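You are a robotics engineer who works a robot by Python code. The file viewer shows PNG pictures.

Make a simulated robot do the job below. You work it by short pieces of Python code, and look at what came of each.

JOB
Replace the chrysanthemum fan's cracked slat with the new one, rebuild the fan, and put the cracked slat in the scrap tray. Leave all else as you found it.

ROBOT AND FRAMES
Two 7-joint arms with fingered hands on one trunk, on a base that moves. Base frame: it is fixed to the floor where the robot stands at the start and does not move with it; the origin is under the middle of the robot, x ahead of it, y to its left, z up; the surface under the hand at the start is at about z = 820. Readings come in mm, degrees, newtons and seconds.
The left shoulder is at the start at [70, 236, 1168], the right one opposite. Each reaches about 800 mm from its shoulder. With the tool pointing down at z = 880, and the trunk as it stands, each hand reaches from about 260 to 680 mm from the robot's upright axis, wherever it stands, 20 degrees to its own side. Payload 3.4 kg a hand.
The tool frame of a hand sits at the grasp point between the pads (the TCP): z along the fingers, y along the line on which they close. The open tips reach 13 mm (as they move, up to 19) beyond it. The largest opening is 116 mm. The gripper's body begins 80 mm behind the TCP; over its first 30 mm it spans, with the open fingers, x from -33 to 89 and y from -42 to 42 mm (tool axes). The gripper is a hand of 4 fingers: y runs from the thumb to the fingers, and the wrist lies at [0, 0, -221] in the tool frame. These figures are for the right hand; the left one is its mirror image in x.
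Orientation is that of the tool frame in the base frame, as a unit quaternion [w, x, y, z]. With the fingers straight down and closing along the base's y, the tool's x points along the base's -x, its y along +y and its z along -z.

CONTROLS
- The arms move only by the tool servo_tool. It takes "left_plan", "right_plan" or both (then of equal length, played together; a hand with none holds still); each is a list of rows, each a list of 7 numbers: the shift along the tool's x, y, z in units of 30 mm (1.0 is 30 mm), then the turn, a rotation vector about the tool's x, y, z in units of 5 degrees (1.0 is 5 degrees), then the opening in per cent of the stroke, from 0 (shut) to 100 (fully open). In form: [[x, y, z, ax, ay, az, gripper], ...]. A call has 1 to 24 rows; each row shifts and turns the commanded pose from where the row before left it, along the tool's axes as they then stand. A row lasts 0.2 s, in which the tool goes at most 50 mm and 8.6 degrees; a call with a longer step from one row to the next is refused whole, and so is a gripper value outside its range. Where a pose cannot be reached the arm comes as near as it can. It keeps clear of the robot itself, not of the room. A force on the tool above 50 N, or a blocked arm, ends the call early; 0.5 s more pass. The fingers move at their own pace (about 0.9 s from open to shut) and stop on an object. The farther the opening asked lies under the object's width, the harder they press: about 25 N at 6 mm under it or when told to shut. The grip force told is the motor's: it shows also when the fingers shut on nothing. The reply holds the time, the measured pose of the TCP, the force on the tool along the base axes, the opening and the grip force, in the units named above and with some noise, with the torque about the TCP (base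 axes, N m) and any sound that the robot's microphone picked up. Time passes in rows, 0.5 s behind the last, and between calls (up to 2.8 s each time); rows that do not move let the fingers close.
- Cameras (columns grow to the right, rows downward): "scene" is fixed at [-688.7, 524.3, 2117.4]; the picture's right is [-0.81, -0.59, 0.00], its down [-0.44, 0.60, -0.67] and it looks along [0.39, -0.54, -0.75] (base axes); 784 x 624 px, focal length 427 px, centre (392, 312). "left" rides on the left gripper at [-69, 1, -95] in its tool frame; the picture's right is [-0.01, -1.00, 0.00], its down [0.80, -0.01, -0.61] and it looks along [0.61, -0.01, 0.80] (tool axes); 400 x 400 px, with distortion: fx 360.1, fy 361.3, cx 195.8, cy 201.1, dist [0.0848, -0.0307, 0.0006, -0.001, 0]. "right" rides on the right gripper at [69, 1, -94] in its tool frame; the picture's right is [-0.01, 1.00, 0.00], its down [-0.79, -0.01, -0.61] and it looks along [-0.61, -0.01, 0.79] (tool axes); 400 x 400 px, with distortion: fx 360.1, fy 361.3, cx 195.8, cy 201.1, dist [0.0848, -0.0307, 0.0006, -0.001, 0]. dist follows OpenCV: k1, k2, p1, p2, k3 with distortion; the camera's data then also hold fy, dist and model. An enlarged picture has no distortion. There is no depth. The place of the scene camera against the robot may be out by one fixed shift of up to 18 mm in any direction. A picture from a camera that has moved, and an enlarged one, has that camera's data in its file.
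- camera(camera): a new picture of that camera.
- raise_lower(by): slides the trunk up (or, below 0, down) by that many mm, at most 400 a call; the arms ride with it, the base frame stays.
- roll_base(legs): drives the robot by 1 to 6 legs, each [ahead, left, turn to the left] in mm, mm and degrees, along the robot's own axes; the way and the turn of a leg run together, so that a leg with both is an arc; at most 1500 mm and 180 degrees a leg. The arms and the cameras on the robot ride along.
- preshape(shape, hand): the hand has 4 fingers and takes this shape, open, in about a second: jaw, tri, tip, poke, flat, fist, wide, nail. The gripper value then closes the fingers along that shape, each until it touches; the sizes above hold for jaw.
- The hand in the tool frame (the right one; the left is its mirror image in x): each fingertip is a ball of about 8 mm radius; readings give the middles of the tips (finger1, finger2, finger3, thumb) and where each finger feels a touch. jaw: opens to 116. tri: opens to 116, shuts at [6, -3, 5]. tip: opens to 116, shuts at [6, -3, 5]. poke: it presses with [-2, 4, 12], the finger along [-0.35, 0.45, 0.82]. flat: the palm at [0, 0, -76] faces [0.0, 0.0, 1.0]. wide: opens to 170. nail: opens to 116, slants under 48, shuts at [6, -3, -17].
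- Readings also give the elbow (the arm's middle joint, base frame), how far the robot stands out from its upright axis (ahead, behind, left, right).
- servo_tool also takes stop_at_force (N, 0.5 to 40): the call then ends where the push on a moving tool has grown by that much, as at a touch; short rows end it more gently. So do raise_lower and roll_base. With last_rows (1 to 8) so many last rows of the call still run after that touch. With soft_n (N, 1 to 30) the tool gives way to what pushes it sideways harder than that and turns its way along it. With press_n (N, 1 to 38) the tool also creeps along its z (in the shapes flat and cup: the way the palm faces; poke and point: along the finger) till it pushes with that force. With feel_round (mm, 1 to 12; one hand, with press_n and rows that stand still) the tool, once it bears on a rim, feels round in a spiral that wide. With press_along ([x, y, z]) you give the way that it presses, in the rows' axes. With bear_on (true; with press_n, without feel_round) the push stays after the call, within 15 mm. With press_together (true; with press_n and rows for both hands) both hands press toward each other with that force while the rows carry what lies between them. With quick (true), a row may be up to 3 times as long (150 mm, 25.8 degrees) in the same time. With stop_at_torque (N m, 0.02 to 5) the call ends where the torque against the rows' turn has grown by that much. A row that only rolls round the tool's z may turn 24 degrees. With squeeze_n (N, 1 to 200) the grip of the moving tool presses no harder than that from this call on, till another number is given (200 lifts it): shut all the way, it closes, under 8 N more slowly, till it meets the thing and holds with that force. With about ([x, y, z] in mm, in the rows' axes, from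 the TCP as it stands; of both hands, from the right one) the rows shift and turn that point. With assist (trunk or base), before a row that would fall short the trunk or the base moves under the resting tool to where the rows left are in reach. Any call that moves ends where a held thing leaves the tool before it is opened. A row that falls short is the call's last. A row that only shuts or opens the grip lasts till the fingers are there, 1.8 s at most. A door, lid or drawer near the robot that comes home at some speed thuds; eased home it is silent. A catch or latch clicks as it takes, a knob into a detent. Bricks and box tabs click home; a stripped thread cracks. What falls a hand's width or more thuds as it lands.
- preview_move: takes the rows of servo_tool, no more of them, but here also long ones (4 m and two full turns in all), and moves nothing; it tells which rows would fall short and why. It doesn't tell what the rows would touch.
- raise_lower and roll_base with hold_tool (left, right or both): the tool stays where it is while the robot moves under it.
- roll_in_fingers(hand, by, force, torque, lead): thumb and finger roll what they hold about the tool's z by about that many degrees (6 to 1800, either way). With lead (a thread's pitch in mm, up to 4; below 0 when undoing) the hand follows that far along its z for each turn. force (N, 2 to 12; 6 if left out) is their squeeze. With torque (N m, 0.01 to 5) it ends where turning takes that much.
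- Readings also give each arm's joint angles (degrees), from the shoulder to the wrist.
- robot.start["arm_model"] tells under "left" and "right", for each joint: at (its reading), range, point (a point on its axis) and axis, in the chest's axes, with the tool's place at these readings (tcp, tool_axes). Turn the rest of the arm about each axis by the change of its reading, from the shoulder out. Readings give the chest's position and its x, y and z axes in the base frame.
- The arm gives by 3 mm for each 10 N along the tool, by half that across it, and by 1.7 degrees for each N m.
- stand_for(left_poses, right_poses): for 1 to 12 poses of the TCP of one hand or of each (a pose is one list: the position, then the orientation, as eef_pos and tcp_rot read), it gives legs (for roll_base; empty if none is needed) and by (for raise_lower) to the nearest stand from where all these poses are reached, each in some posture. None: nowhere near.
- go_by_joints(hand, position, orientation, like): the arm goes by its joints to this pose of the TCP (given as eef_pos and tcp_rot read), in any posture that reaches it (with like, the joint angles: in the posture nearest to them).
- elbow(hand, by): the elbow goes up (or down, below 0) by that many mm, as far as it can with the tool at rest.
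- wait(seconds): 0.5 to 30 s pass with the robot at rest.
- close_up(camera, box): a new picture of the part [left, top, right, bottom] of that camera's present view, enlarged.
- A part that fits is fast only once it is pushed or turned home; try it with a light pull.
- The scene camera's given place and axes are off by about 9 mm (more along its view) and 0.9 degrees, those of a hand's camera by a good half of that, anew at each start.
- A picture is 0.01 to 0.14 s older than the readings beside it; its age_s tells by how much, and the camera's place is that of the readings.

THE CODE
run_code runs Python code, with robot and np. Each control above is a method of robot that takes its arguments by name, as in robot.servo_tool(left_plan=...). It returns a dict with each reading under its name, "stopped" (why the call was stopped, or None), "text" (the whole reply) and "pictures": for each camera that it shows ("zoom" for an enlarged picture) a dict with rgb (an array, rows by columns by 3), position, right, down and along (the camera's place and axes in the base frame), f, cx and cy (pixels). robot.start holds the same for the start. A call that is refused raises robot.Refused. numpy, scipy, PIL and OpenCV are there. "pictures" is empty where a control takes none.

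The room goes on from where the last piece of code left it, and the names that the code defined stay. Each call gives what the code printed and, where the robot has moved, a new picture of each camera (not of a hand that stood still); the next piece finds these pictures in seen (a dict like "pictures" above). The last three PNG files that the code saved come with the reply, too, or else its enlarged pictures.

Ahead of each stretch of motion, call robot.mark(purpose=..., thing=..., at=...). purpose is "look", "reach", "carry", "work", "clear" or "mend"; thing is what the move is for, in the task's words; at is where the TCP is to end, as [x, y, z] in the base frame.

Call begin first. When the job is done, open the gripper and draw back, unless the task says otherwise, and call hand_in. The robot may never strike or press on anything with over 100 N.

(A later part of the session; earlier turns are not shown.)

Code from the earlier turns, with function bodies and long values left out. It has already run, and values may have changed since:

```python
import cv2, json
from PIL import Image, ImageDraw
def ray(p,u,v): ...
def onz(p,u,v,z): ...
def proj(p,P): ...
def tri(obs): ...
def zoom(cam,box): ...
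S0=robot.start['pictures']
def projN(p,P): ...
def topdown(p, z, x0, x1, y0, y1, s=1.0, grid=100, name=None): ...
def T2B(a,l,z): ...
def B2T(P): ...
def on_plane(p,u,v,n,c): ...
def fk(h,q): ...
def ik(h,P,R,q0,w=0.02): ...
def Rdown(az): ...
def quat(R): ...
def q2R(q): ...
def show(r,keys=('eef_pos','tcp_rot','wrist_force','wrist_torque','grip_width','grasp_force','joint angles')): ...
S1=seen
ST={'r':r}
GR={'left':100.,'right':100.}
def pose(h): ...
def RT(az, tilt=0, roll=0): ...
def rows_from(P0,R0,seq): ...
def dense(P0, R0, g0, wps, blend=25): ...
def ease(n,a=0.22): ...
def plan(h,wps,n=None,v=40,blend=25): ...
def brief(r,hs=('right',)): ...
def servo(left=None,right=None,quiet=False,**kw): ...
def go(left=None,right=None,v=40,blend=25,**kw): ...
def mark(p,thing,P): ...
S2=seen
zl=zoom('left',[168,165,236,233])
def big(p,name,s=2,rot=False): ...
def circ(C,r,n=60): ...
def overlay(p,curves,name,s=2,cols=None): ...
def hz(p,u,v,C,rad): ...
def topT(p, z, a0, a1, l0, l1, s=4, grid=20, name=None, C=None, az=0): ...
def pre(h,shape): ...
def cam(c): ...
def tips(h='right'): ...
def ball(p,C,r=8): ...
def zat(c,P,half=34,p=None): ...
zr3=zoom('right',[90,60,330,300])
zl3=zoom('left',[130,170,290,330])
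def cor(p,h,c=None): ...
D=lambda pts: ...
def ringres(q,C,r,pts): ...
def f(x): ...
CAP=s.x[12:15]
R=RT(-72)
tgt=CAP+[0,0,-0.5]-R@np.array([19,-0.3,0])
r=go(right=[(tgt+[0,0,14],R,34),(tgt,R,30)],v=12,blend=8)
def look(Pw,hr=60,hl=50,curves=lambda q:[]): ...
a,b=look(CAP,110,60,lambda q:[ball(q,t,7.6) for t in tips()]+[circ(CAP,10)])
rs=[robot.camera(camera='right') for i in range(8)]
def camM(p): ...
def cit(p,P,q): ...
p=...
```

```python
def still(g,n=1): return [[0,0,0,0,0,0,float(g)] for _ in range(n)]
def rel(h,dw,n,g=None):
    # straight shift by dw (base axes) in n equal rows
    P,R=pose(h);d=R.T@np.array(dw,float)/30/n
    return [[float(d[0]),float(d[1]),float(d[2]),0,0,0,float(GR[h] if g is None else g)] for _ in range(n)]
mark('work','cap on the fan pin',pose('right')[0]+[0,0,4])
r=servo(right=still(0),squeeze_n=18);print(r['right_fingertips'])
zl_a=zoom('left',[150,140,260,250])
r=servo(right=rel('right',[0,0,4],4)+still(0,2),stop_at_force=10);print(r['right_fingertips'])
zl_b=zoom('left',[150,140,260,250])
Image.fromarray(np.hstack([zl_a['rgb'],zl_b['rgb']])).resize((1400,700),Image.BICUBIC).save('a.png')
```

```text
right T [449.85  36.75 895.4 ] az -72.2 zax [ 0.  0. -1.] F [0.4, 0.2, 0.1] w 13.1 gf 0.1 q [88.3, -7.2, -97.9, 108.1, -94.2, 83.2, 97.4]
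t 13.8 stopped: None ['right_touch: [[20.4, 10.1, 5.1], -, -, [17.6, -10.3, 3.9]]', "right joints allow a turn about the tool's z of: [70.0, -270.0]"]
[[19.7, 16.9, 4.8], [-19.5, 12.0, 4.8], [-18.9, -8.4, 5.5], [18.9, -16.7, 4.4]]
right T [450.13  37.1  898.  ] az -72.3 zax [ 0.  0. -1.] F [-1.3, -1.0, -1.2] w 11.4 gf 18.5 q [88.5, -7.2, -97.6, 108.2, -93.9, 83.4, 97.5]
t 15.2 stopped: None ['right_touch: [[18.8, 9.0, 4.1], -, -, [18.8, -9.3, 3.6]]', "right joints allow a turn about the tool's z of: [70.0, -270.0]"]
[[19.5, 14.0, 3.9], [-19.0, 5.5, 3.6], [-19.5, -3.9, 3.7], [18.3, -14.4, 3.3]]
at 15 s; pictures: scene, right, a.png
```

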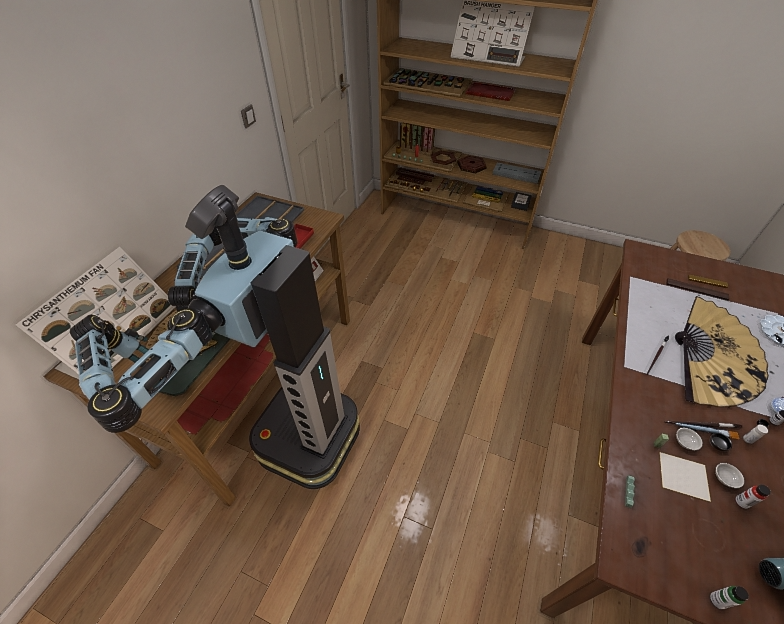

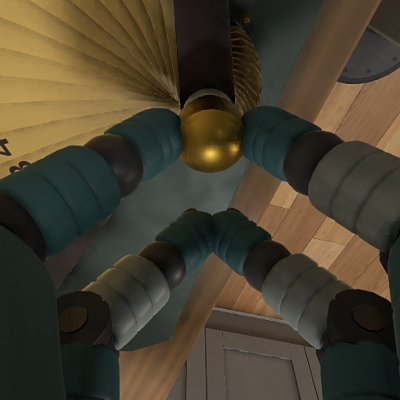

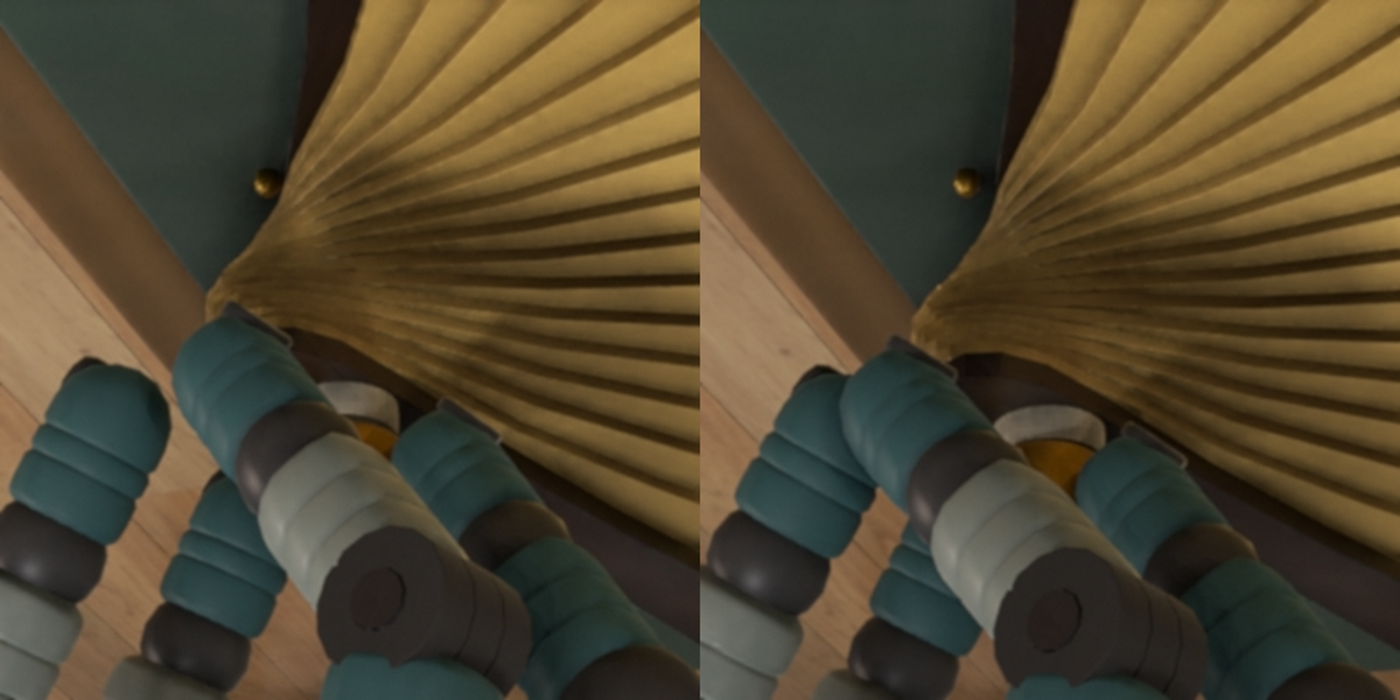

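```python
mark('work','cap on the fan pin',pose('right')[0]+[0,0,-3.5])
r=servo(right=rel('right',[0,0,-3.7],4)+still(0,2),stop_at_force=4)
zl_c=zoom('left',[150,140,260,250])
Image.fromarray(np.hstack([zl_a['rgb'],zl_c['rgb']])).resize((1400,700),Image.BICUBIC).save('a.png')
mark('reach','fan slats, to hold them down',T2B(505,60,860))
r=pre('left','poke')
```

```text
right T [449.09  37.95 897.9 ] az -72.3 zax [ 0.  0. -1.] F [-0.8, 0.1, 3.8] w 11.4 gf 17.6 q [88.4, -7.3, -97.7, 108.0, -94.0, 83.4, 97.4]
t 16.6 stopped: None ['right_touch: [[19.3, 9.4, 3.9], -, -, [17.7, -9.9, 2.5]]', "right joints allow a turn about the tool's z of: [70.0, -270.0]"]
poke 0.1 [[-19.0, 9.8, -17.4], [18.7, 12.2, -17.2], [18.9, -11.9, -18.5], [-1.4, 2.7, 5.6]]
at 18 s; pictures: scene, left, a.png
```

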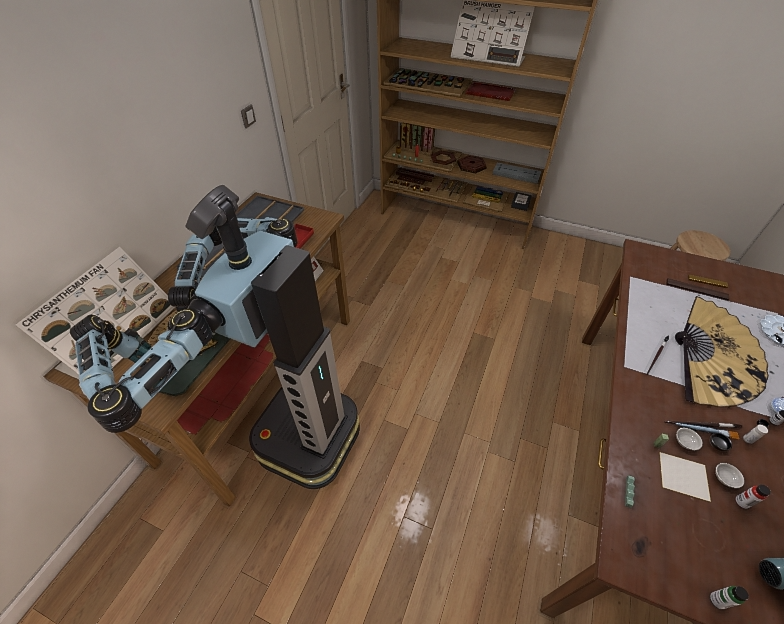

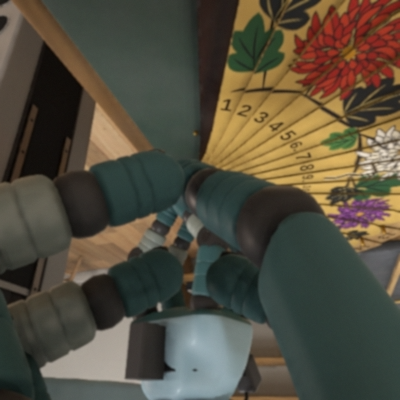

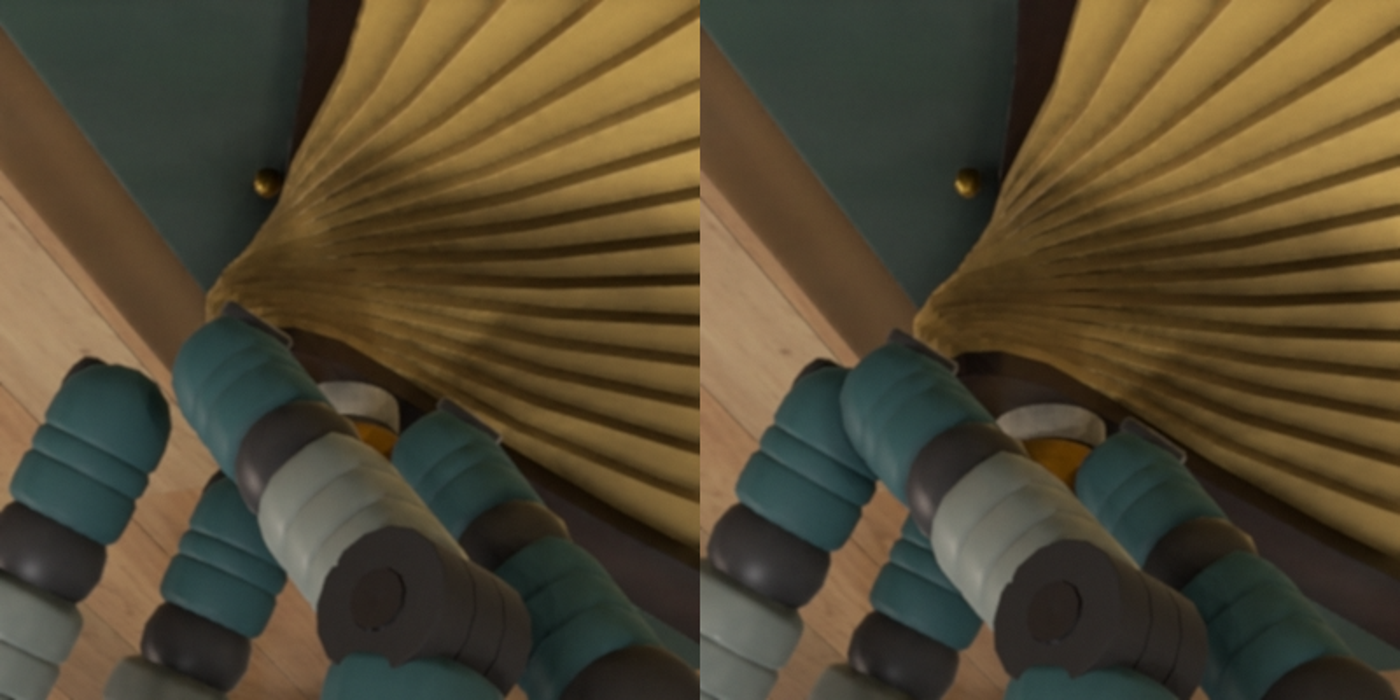

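```python
Pc=cam('right')
def samebox(h,zp,full):
    # box of an earlier enlarged picture
    k=zp['f']/full['f'];u0=full['cx']-zp['cx']/k;v0=full['cy']-zp['cy']/k;return [u0,v0,u0+400/k,v0+400/k]
bx=samebox('right',a,Pc);print(bx)
a2=zoom('right',[round(v) for v in bx])
Image.fromarray(np.hstack([a['rgb'],a2['rgb']])).resize((1600,800),Image.BICUBIC).save('a.png')
z=zoom('right',[215,0,285,70]);big(z,'b.png')
z=zoom('left',[170,105,238,173]);big(z,'c.png')
```

```text
[90.75720557069332, 31.243566454738072, 308.8014078110808, 249.2877686951256]
at 18 s; pictures: a.png, b.png, c.png
```

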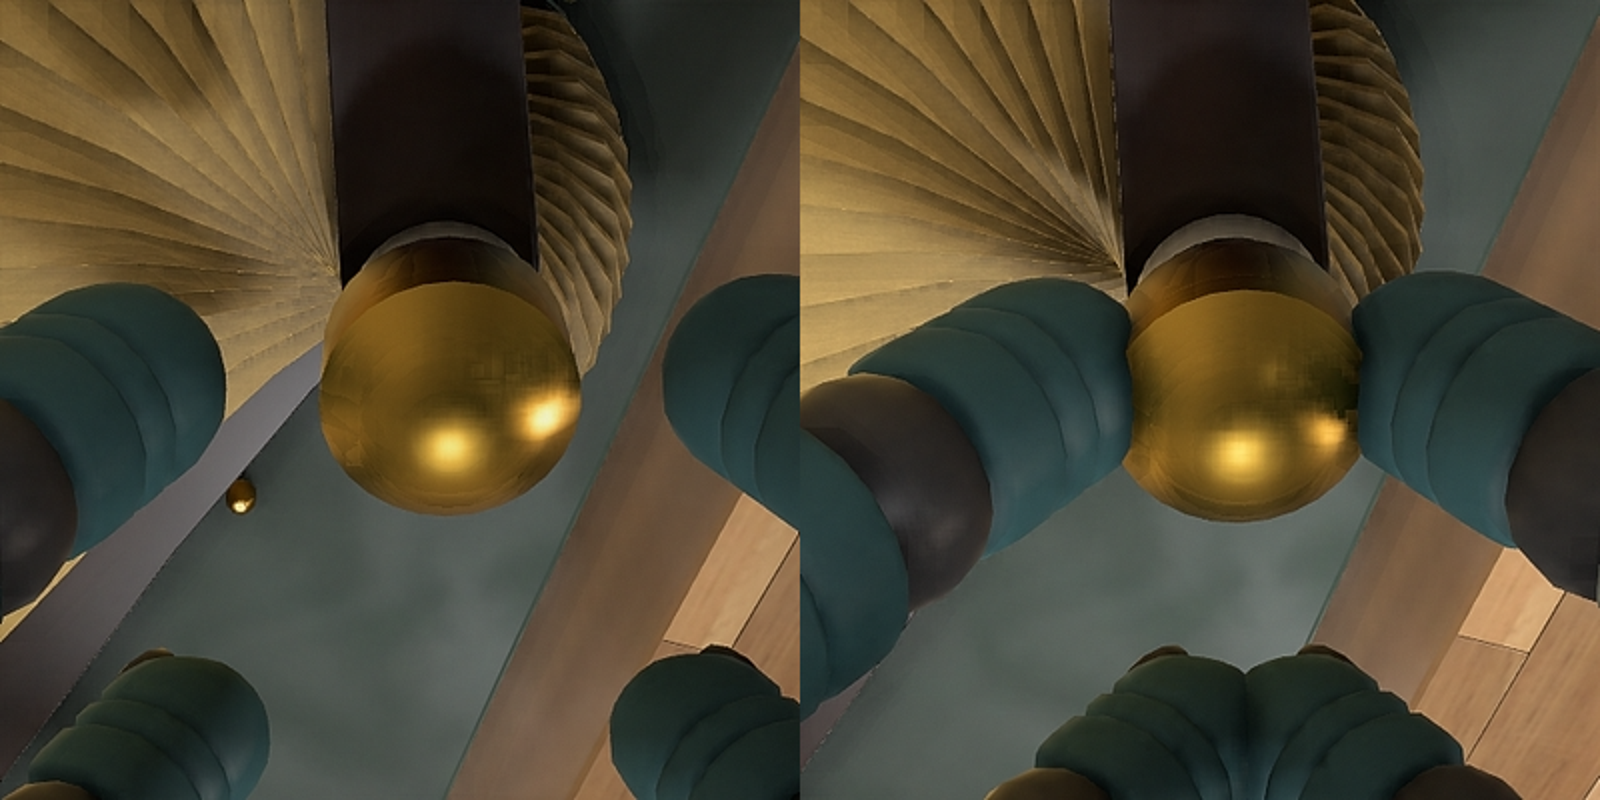

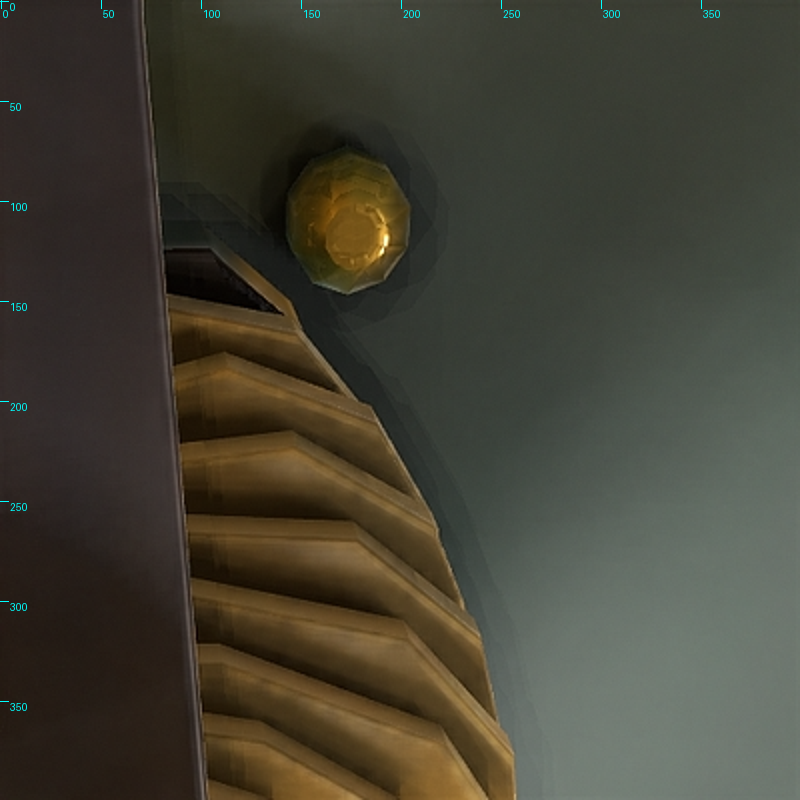

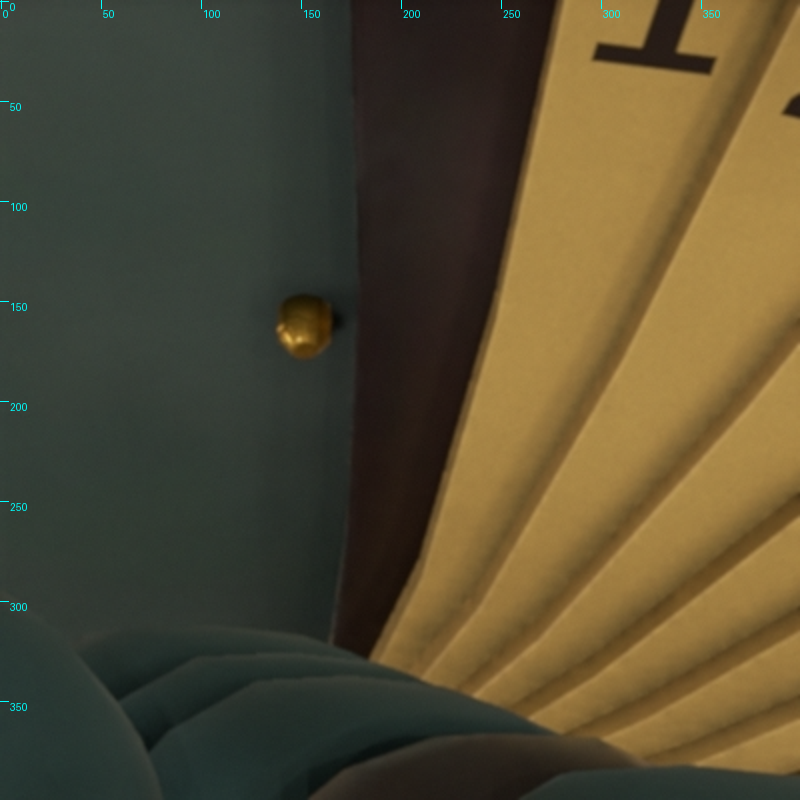

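```python
def dT(az,d,dz=0): a_=np.radians(az);return T2B(d*np.cos(a_),d*np.sin(a_),dz)
mark('mend','fan stack back between its pegs',pose('right')[0]+dT(160,1.4,-2.5))
r=servo(right=rel('right',dT(160,1.5,0),2)+rel('right',[0,0,-1.8],2)+still(0,2),stop_at_force=8)
z2=zoom('left',[170,105,238,173]);z3_=zoom('right',[215,0,285,70])
Image.fromarray(np.hstack([z['rgb'],z2['rgb'],z3_['rgb']])).resize((1800,600),Image.BICUBIC).save('a.png')
```

```text
right T [447.18  38.99 896.7 ] az -72.3 zax [ 0.  0. -1.] F [-1.3, -0.4, 6.8] w 11.7 gf 17.8 q [88.4, -7.6, -97.9, 108.0, -94.2, 83.3, 97.8]
t 19.6 stopped: None ['right_touch: [[18.6, 9.4, 4.0], -, -, [18.3, -10.7, 3.3]]', "right joints allow a turn about the tool's z of: [70.0, -270.0]"]
at 20 s; pictures: scene, a.png
```

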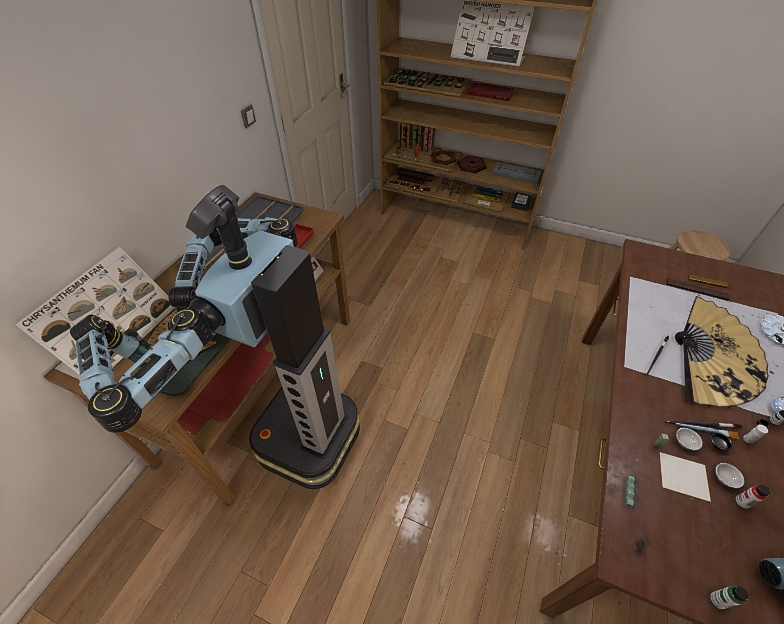

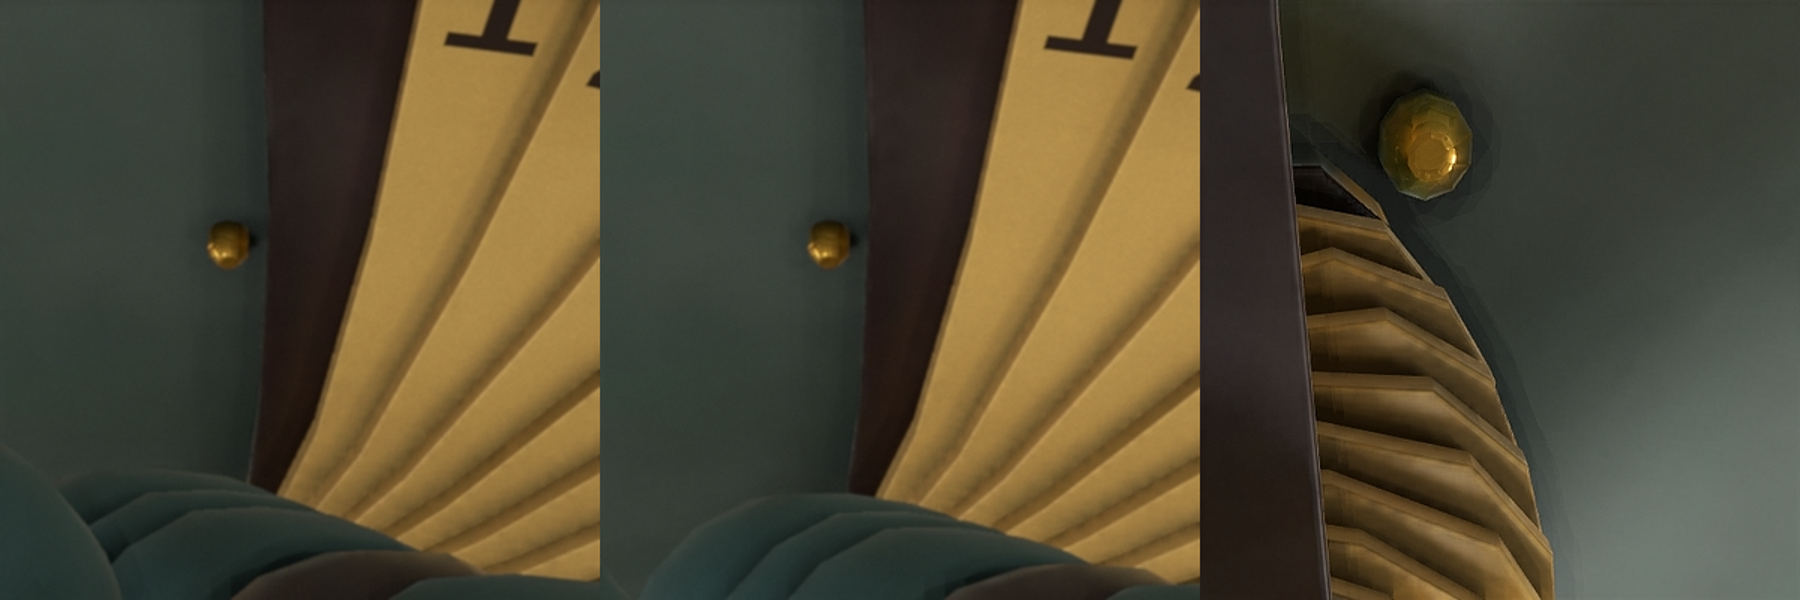

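```python
def warp_to(src,dst):
    # same camera pose: resample enlarged picture src into the frame of dst
    k=src['f']/dst['f'];M=np.array([[k,0,src['cx']-k*dst['cx']],[0,k,src['cy']-k*dst['cy']]])
    return cv2.warpAffine(np.ascontiguousarray(src['rgb']),M,(400,400),flags=cv2.INTER_CUBIC|cv2.WARP_INVERSE_MAP)
r=servo(right=rel('right',[0,0,5.2],3)+still(0,2))
z2=zoom('left',[170,105,238,173]);z3_=zoom('right',[215,0,285,70])
Image.fromarray(np.hstack([warp_to(zl_a,z2),z2['rgb'],z3_['rgb']])).resize((1800,600),Image.BICUBIC).save('a.png')
def edge(im,v): 
    g=im[v-4:v+5].astype(float).mean(0);s_=g[:,1]-g[:,0];d=np.diff(cv2.GaussianBlur(s_[None],(5,1),1)[0]);return np.argmin(d[150:200])+150.5
print([[edge(im,v) for v in (220,250,280)] for im in (warp_to(zl_a,z2),z['rgb'],z2['rgb'])])
```

```text
right T [448.12  39.09 897.5 ] az -72.3 zax [ 0.  0. -1.] F [0.2, -0.6, -1.1] w 11.6 gf 18.1 q [88.5, -7.4, -97.6, 108.2, -94.0, 83.4, 97.7]
t 20.9 stopped: None ['right_touch: [[19.5, 9.6, 4.0], -, -, [19.1, -10.3, 3.0]]', "right joints allow a turn about the tool's z of: [70.0, -270.0]"]
[[np.float64(165.5), np.float64(163.5), np.float64(158.5)], [np.float64(174.5), np.float64(173.5), np.float64(171.5)], [np.float64(173.5), np.float64(171.5), np.float64(169.5)]]
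at 21 s; pictures: scene, a.png
```

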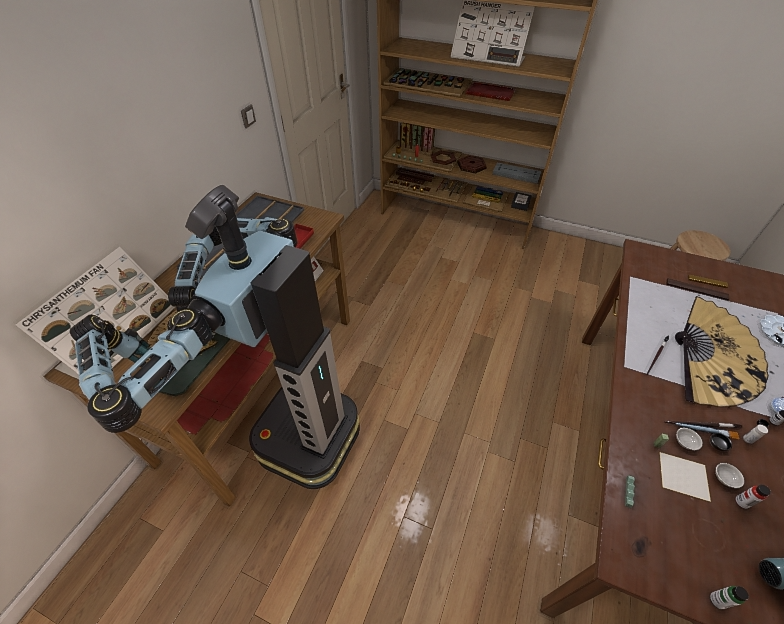

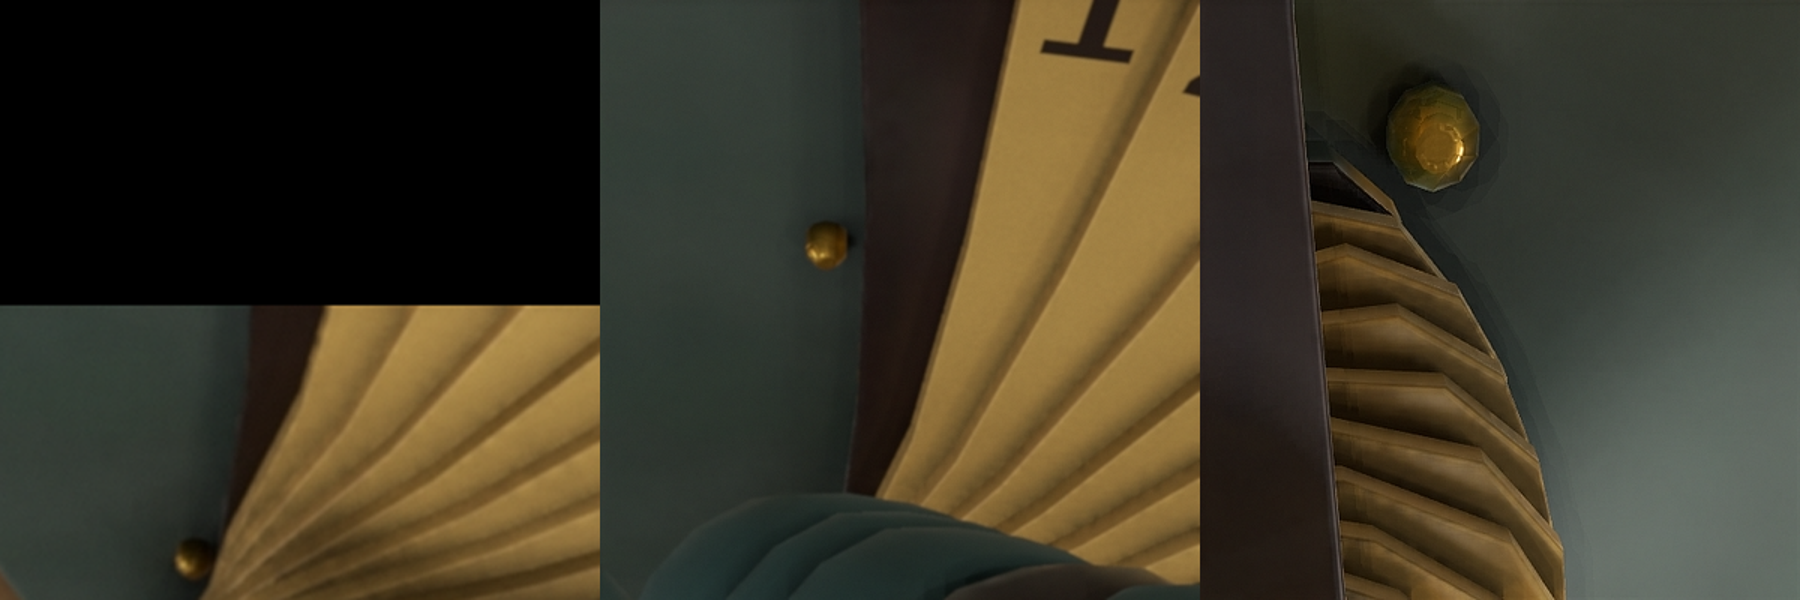

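```python
def chk():
    z2=zoom('left',[170,105,238,173]);z3_=zoom('right',[215,0,285,70]);z4=zoom('left',[170,0,270,100])
    Image.fromarray(np.hstack([z2['rgb'],z3_['rgb'],z4['rgb']])).resize((1800,600),Image.BICUBIC).save('a.png')
    print([edge(z2['rgb'],v) for v in (220,250,280)]);return z2
r=servo(right=rel('right',dT(160,0.6,1.6),2)+still(0,2))
z2=chk()
```

```text
right T [446.74  37.96 900.1 ] az -72.2 zax [ 0.  0. -1.] F [0.5, 0.1, -0.8] w 11.6 gf 18.2 q [88.6, -7.5, -97.3, 108.3, -93.8, 83.6, 97.9]
t 21.8 stopped: None ['right_touch: [[19.0, 8.8, 3.2], -, -, [17.7, -10.0, 2.7]]', "right joints allow a turn about the tool's z of: [70.0, -270.0]"]
[np.float64(168.5), np.float64(167.5), np.float64(165.5)]
at 22 s; pictures: scene, a.png
```

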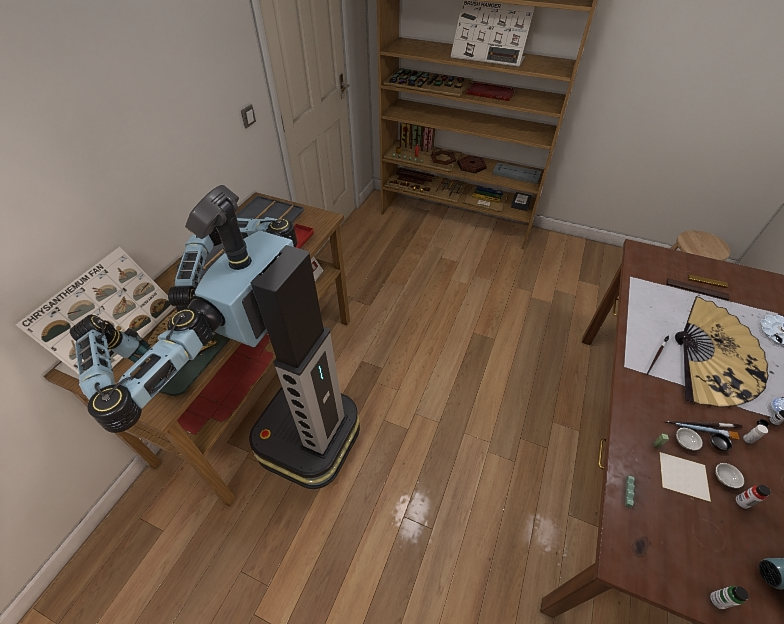

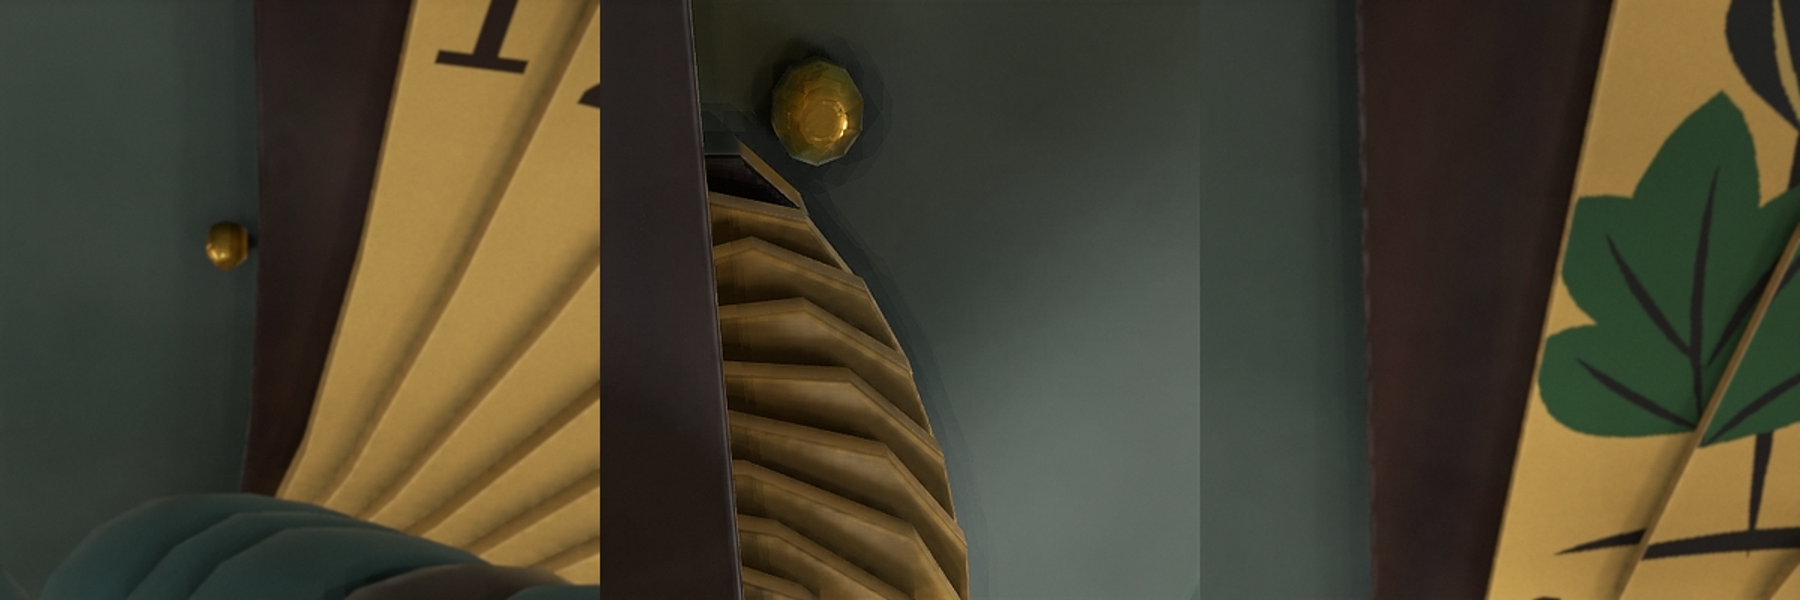

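```python
r=servo(right=rel('right',dT(185,0.6,0),1)+rel('right',[0,0,-5.8],5)+still(0,2),stop_at_force=5)
z2=zoom('left',[170,105,238,173]);z3_=zoom('right',[215,0,285,70])
Image.fromarray(np.hstack([warp_to(zl_a,z2),z2['rgb'],z3_['rgb']])).resize((1800,600),Image.BICUBIC).save('a.png')
print([edge(z2['rgb'],v) for v in (220,250,280)])
```

```text
right T [447.46  37.49 895.2 ] az -72.3 zax [ 0.  0. -1.] F [-0.2, -1.4, 0.1] w 11.6 gf 17.6 q [88.2, -7.7, -98.1, 108.1, -94.3, 83.1, 98.0]
t 24.0 stopped: None ['right_touch: [[18.9, 9.1, 4.1], -, -, [17.8, -9.8, 3.1]]', "right joints allow a turn about the tool's z of: [70.0, -270.0]"]
[np.float64(163.5), np.float64(161.5), np.float64(157.5)]
at 24 s; pictures: scene, right, a.png
```

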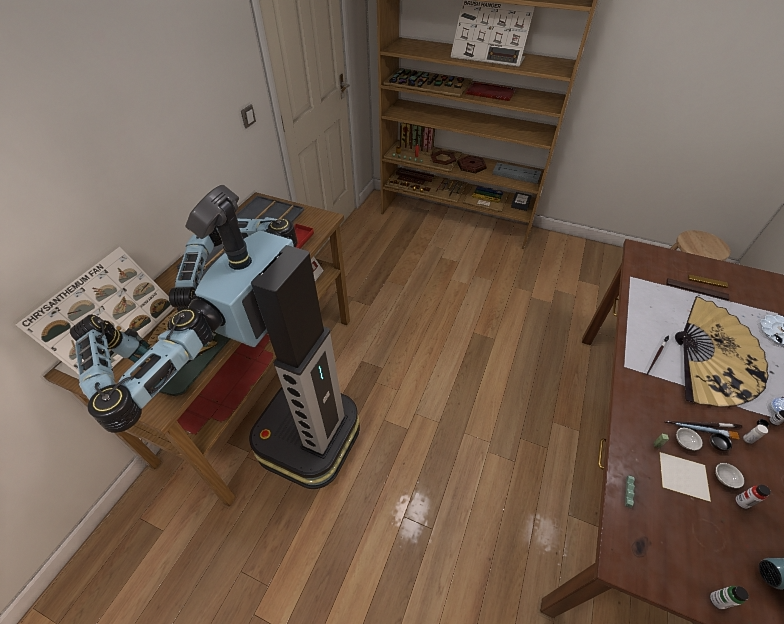

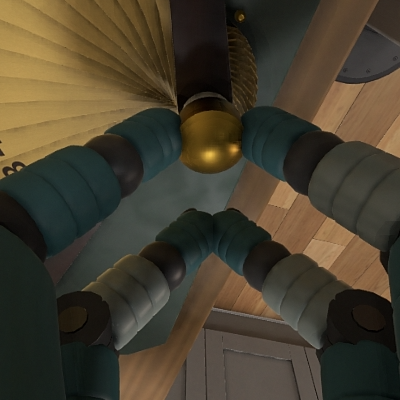

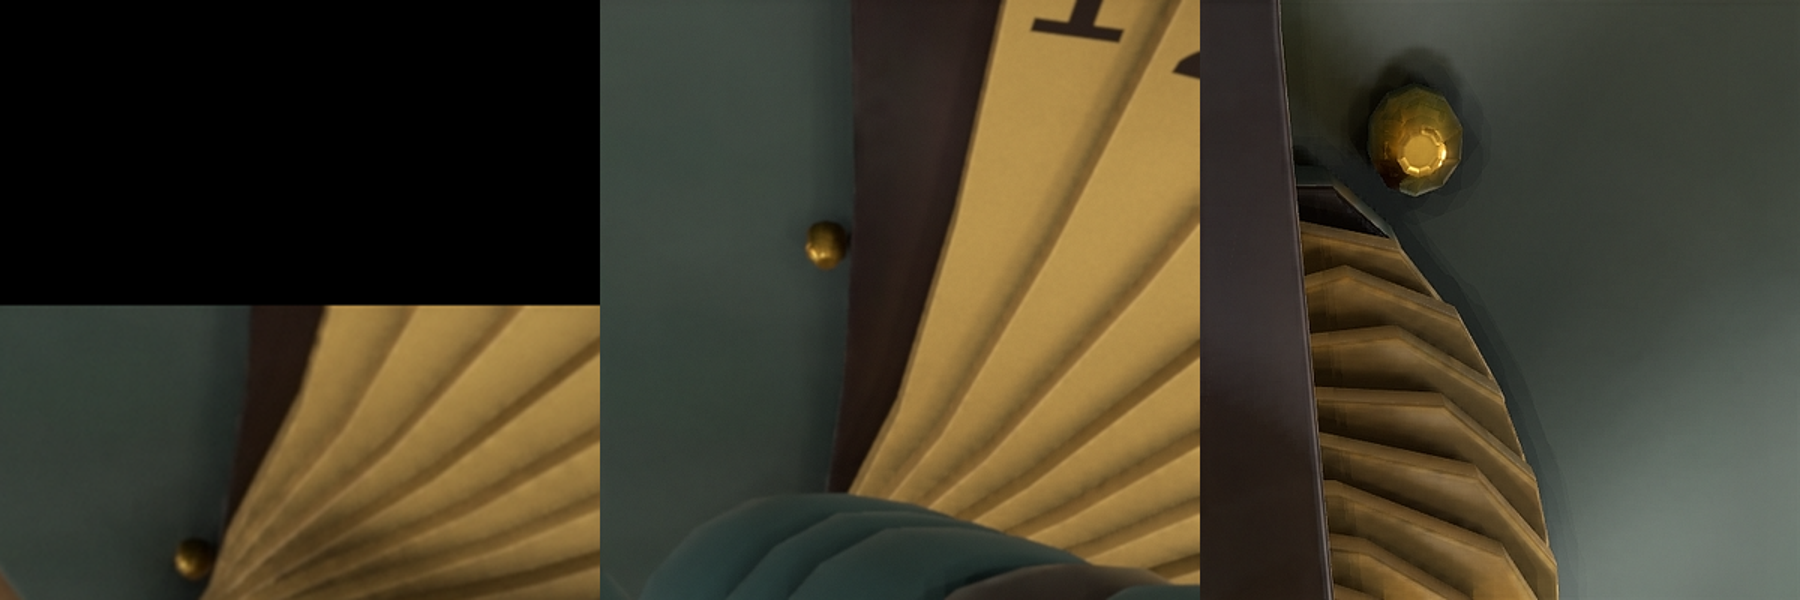

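```python
def handpts(h,P,R,ky=52,tipy=12,poke=False):
    m=1 if h=='right' else -1;pts=[]
    for x in(-19,19):
        for sy in(-1,1):
            chain=[np.array([x,sy*tipy,-17 if poke else 5]),np.array([x,sy*ky,-45]),np.array([x,sy*28,-85])]
            for i in range(2):
                for t in np.linspace(0,1,6):pts.append((*(chain[i]*(1-t)+chain[i+1]*t),9+4*(i+t>0.7)))
    if poke:
        for t in np.linspace(0,1,6):pts.append((*(np.array([-1.4,2.7,5.6])*(1-t)+np.array([-19,-40,-40])*t),9))
    for x in(-15,15):
        for y in(-24,0,24):
            for z in(-98,-120):pts.append((x,y,z,20))
    for z in(-140,-165,-190):pts.append((0,0,z,42))
    for y in(-25,0,25):pts.append((0,y,-221,55))
    pts+=[(m*50,0,-105,16),(m*72,0,-97,20)]
    pts=np.array(pts,float);return P+pts[:,:3]@R.T,pts[:,3]
def clear(A,B):
    return (np.linalg.norm(A[0][:,None]-B[0][None],axis=2)-A[1][:,None]-B[1][None]).min()
PINT=B2T(CAP);PIN0=T2B(PINT[0],PINT[1],0)
def surf(P):
    d=B2T(P)-PINT;r_=np.hypot(d[0],d[1]);az=np.degrees(np.arctan2(d[1],d[0]));k=np.clip(np.floor(8+(np.degrees(np.arcsin(min(1,10/max(r_,1))))-az)/8.6),0,16);return 835.5+2.5*k
Hr=handpts('right',*pose('right'))
for rr in(55,65):
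  for az,tilt,roll in[(-140,28,0),(-140,28,10),(-140,35,10),(-150,30,10),(-130,35,5),(-140,28,-10)]:
    Q=PIN0+dT(32,rr,848+8);R=RT(az,tilt,roll);P=Q-R@np.array([-1.4,2.7,5.6])
    Hl=handpts('left',P,R,ky=55,poke=True)
    gap=sorted(round(p[2]-q-surf(p),1) for p,q in zip(*Hl))[:4]
    print(rr,az,tilt,roll,'clear',round(clear(Hl,Hr),1),gap,'finger',B2T(R@np.array([.35,.45,.82])),'wrist',B2T(P-221*R[:,2]))
```

```text
55 -140 28 0 clear -10.0 [np.float64(-1.0), np.float64(2.9), np.float64(9.3), np.float64(10.7)] finger [-0.82 -0.1  -0.56] wrist [ 584.38  114.19 1056.73]
55 -140 28 10 clear -3.4 [np.float64(-1.0), np.float64(6.6), np.float64(11.7), np.float64(12.6)] finger [-0.75 -0.24 -0.62] wrist [ 557.99  143.47 1054.11]
55 -140 35 10 clear 4.6 [np.float64(-1.0), np.float64(5.6), np.float64(9.2), np.float64(9.6)] finger [-0.8  -0.28 -0.52] wrist [ 575.89  158.49 1039.99]
55 -150 30 10 clear 1.7 [np.float64(-1.0), np.float64(3.8), np.float64(9.2), np.float64(10.6)] finger [-0.8  -0.11 -0.59] wrist [ 579.53  135.75 1050.37]
55 -130 35 5 clear -1.0 [np.float64(-1.0), np.float64(5.0), np.float64(8.4), np.float64(11.1)] finger [-0.79 -0.35 -0.5 ] wrist [ 571.6   158.05 1041.91]
55 -140 28 -10 clear -12.0 [np.float64(-1.0), np.float64(1.5), np.float64(5.6), np.float64(6.4)] finger [-0.88  0.03 -0.48] wrist [ 608.24   82.9  1053.28]
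65 -140 28 0 clear -1.2 [np.float64(-1.0), np.float64(5.4), np.float64(9.3), np.float64(10.7)] finger [-0.82 -0.1  -0.56] wrist [ 592.86  119.49 1056.73]
65 -140 28 10 clear 3.5 [np.float64(-1.0), np.float64(6.6), np.float64(12.6), np.float64(14.0)] finger [-0.75 -0.24 -0.62] wrist [ 566.47  148.77 1054.11]
65 -140 35 10 clear 11.4 [np.float64(-1.0), np.float64(5.6), np.float64(9.2), np.float64(10.8)] finger [-0.8  -0.28 -0.52] wrist [ 584.37  163.79 1039.99]
65 -150 30 10 clear 9.7 [np.float64(-1.0), np.float64(6.3), np.float64(10.6), np.float64(11.1)] finger [-0.8  -0.11 -0.59] wrist [ 588.01  141.05 1050.37]
65 -130 35 5 clear 5.4 [np.float64(-1.0), np.float64(5.0), np.float64(8.4), np.float64(11.1)] finger [-0.79 -0.35 -0.5 ] wrist [ 580.08  163.35 1041.91]
65 -140 28 -10 clear -3.3 [np.float64(-1.0), np.float64(1.5), np.float64(5.6), np.float64(6.4)] finger [-0.88  0.03 -0.48] wrist [ 616.72   88.2  1053.28]
at 24 s; pictures: none, as the robot has not moved
```

```python
RLp=RT(-145,35,10);Qp=PIN0+dT(31.5,70,848+8);PLp=Qp-RLp@np.array([-1.4,2.7,5.6])
w=[(PLp+dT(35,25,40),RLp,100),(PLp+[0,0,10],RLp,100)]
pl=plan('left',w,v=25,blend=15);t=robot.preview_move(left_plan=pl)['text'];print(t)
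if 'short' not in t:
    mark('reach','fan slats, to hold them down',PLp)
    r=servo(left=pl)
    r=servo(left=rel('left',[0,0,-15],6),stop_at_force=3)
    print(B2T(tips('left')[3]),r['left_fingertips'])
```

```text
every row is in reach
left fingertips at the last pose, as now bent (base frame): [[498.0, 198.0, 877.0], [477.0, 175.0, 898.0], [497.0, 160.0, 902.0], [492.0, 165.0, 867.0]]
left T [516.55  55.97 871.2 ] az -145.0 zax [-0.26 -0.54 -0.81] F [-0.7, -0.3, -0.6] w 0.1 gf 0.0 q [73.6, 65.1, -94.7, 122.0, -69.9, 67.2, -3.9]
t 26.8 stopped: None ['right_touch: [[18.9, 8.6, 4.0], -, -, [17.3, -10.6, 3.4]]', "left joints allow a turn about the tool's z of: [170.0, -180.0]"]
left T [517.65  55.41 864.9 ] az -144.9 zax [-0.26 -0.54 -0.81] F [-0.9, 2.9, 1.4] w 0.1 gf 0.0 q [72.7, 64.6, -95.0, 121.2, -70.6, 66.4, -4.3]
t 28.5 stopped: stopped in row 6 (left hand): the force on the tool changed by as much as was asked; the commanded pose now lies on the row's line, as far along as the tool got ['left_touch: [-, -, -, [-4.1, -2.3, 12.5]]', 'right_touch: [[17.7, 8.7, 2.7], -, -, [18.4, -8.0, 2.9]]', "left joints allow a turn about the tool's z of: [170.0, -180.0]", "stopped in row 6 (left hand): the force on the tool changed by as much as was asked; the commanded pose now lies on the row's line, as far along as the tool got"]
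[514.62  55.32 860.61] [[-19.6, 12.4, -20.5], [19.3, 12.7, -20.8], [19.0, -11.2, -20.4], [-0.4, 2.5, 4.6]]
at 29 s; pictures: scene, left
```

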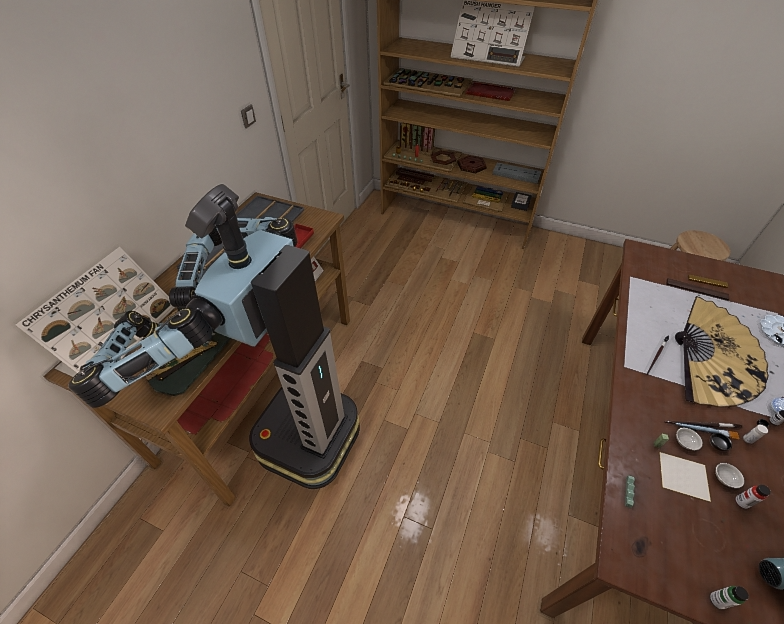

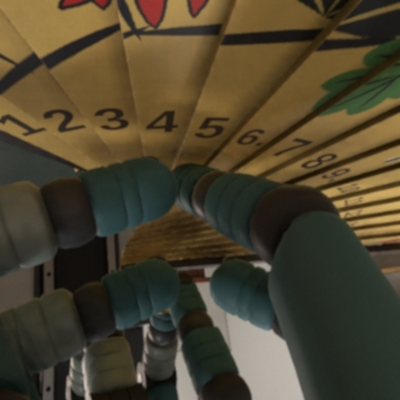

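```python
def along(h,dw): return [float(v) for v in pose(h)[1].T@np.array(dw,float)]
mark('work','fan slats, held down',pose('left')[0]+[0,0,-3])
r=servo(left=still(100,8),press_n=14,press_along=along('left',[0,0,-1]),bear_on=True)
brief(r);print(r['left_fingertips'])
z=zoom('left',[100,100,300,300])
```

```text
left T [518.66  55.8  863.8 ] az -144.9 zax [-0.26 -0.54 -0.8 ] F [-3.7, 7.4, 14.1] w 0.1 gf 0.0 q [72.5, 64.5, -94.9, 120.7, -70.4, 66.6, -4.8]
t 30.8 stopped: None ['left_touch: [-, -, -, [-3.2, -0.7, 14.6]]', 'right_touch: [[16.5, 6.4, 1.3], -, -, [17.1, -7.0, 1.3]]', "left joints allow a turn about the tool's z of: [170.0, -180.0]"]
right T [448.53  34.49 893.8 ] az -72.3 zax [ 0.01 -0.   -1.  ] F [4.4, -12.0, -2.2] w 8.0 gf 17.9 q [88.1, -7.3, -98.5, 108.3, -94.5, 83.0, 97.9]
t 30.8 stopped: None ['left_touch: [-, -, -, [-3.2, -0.7, 14.6]]', 'right_touch: [[16.5, 6.4, 1.3], -, -, [17.1, -7.0, 1.3]]', "left joints allow a turn about the tool's z of: [170.0, -180.0]"]
[[-19.6, 12.4, -20.5], [19.3, 12.7, -20.8], [19.0, -11.2, -20.4], [-0.4, 2.5, 4.6]]
at 31 s; pictures: scene, 093_zoom.png
```

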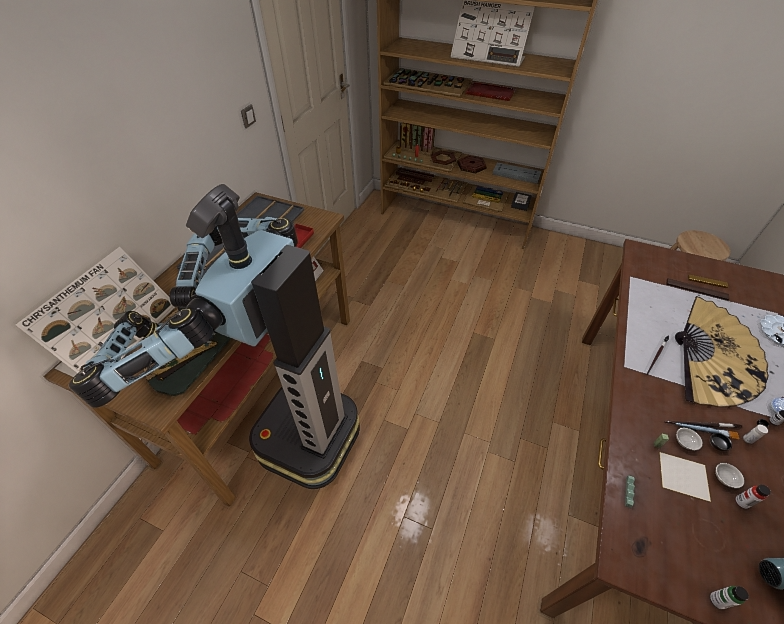

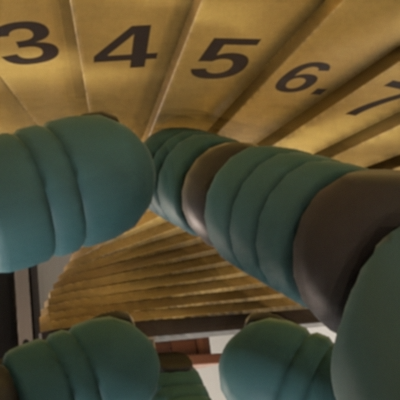

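```python
p0=cam('right')
mark('mend','cap on the fan pin',pose('right')[0])
r=servo(right=still(26,1)+still(26,2));brief(r,['left']);print(r['right_fingertips'])
a3=zoom('right',[91,31,309,249]);z3_=zoom('right',[215,0,285,70])
Image.fromarray(np.hstack([p0['rgb'],z3_['rgb']])).resize((1200,600),Image.BICUBIC).save('b.png')
Image.fromarray(np.hstack([a['rgb'],a3['rgb']])).resize((1600,800),Image.BICUBIC).save('a.png')
```

```text
right T [449.12  35.79 893.1 ] az -72.3 zax [ 0.   -0.01 -1.  ] F [0.3, 0.7, 0.5] w 29.4 gf 0.0 q [88.1, -7.0, -98.5, 108.5, -94.5, 82.9, 97.9]
t 33.3 stopped: None ['left_touch: [-, -, -, [-3.0, -5.4, 13.0]]', "right joints allow a turn about the tool's z of: [70.0, -270.0]"]
left T [518.09  57.36 863.6 ] az -144.9 zax [-0.26 -0.54 -0.8 ] F [-2.7, 6.8, 12.4] w 0.1 gf 0.1 q [72.4, 64.4, -95.0, 120.7, -70.7, 66.4, -4.6]
t 33.3 stopped: None ['left_touch: [-, -, -, [-3.0, -5.4, 13.0]]', "right joints allow a turn about the tool's z of: [70.0, -270.0]"]
[[19.0, 23.2, 4.7], [-18.5, 22.6, 3.4], [-18.8, -22.7, 4.4], [18.9, -21.4, 5.0]]
at 33 s; pictures: scene, right, b.png, a.png
```

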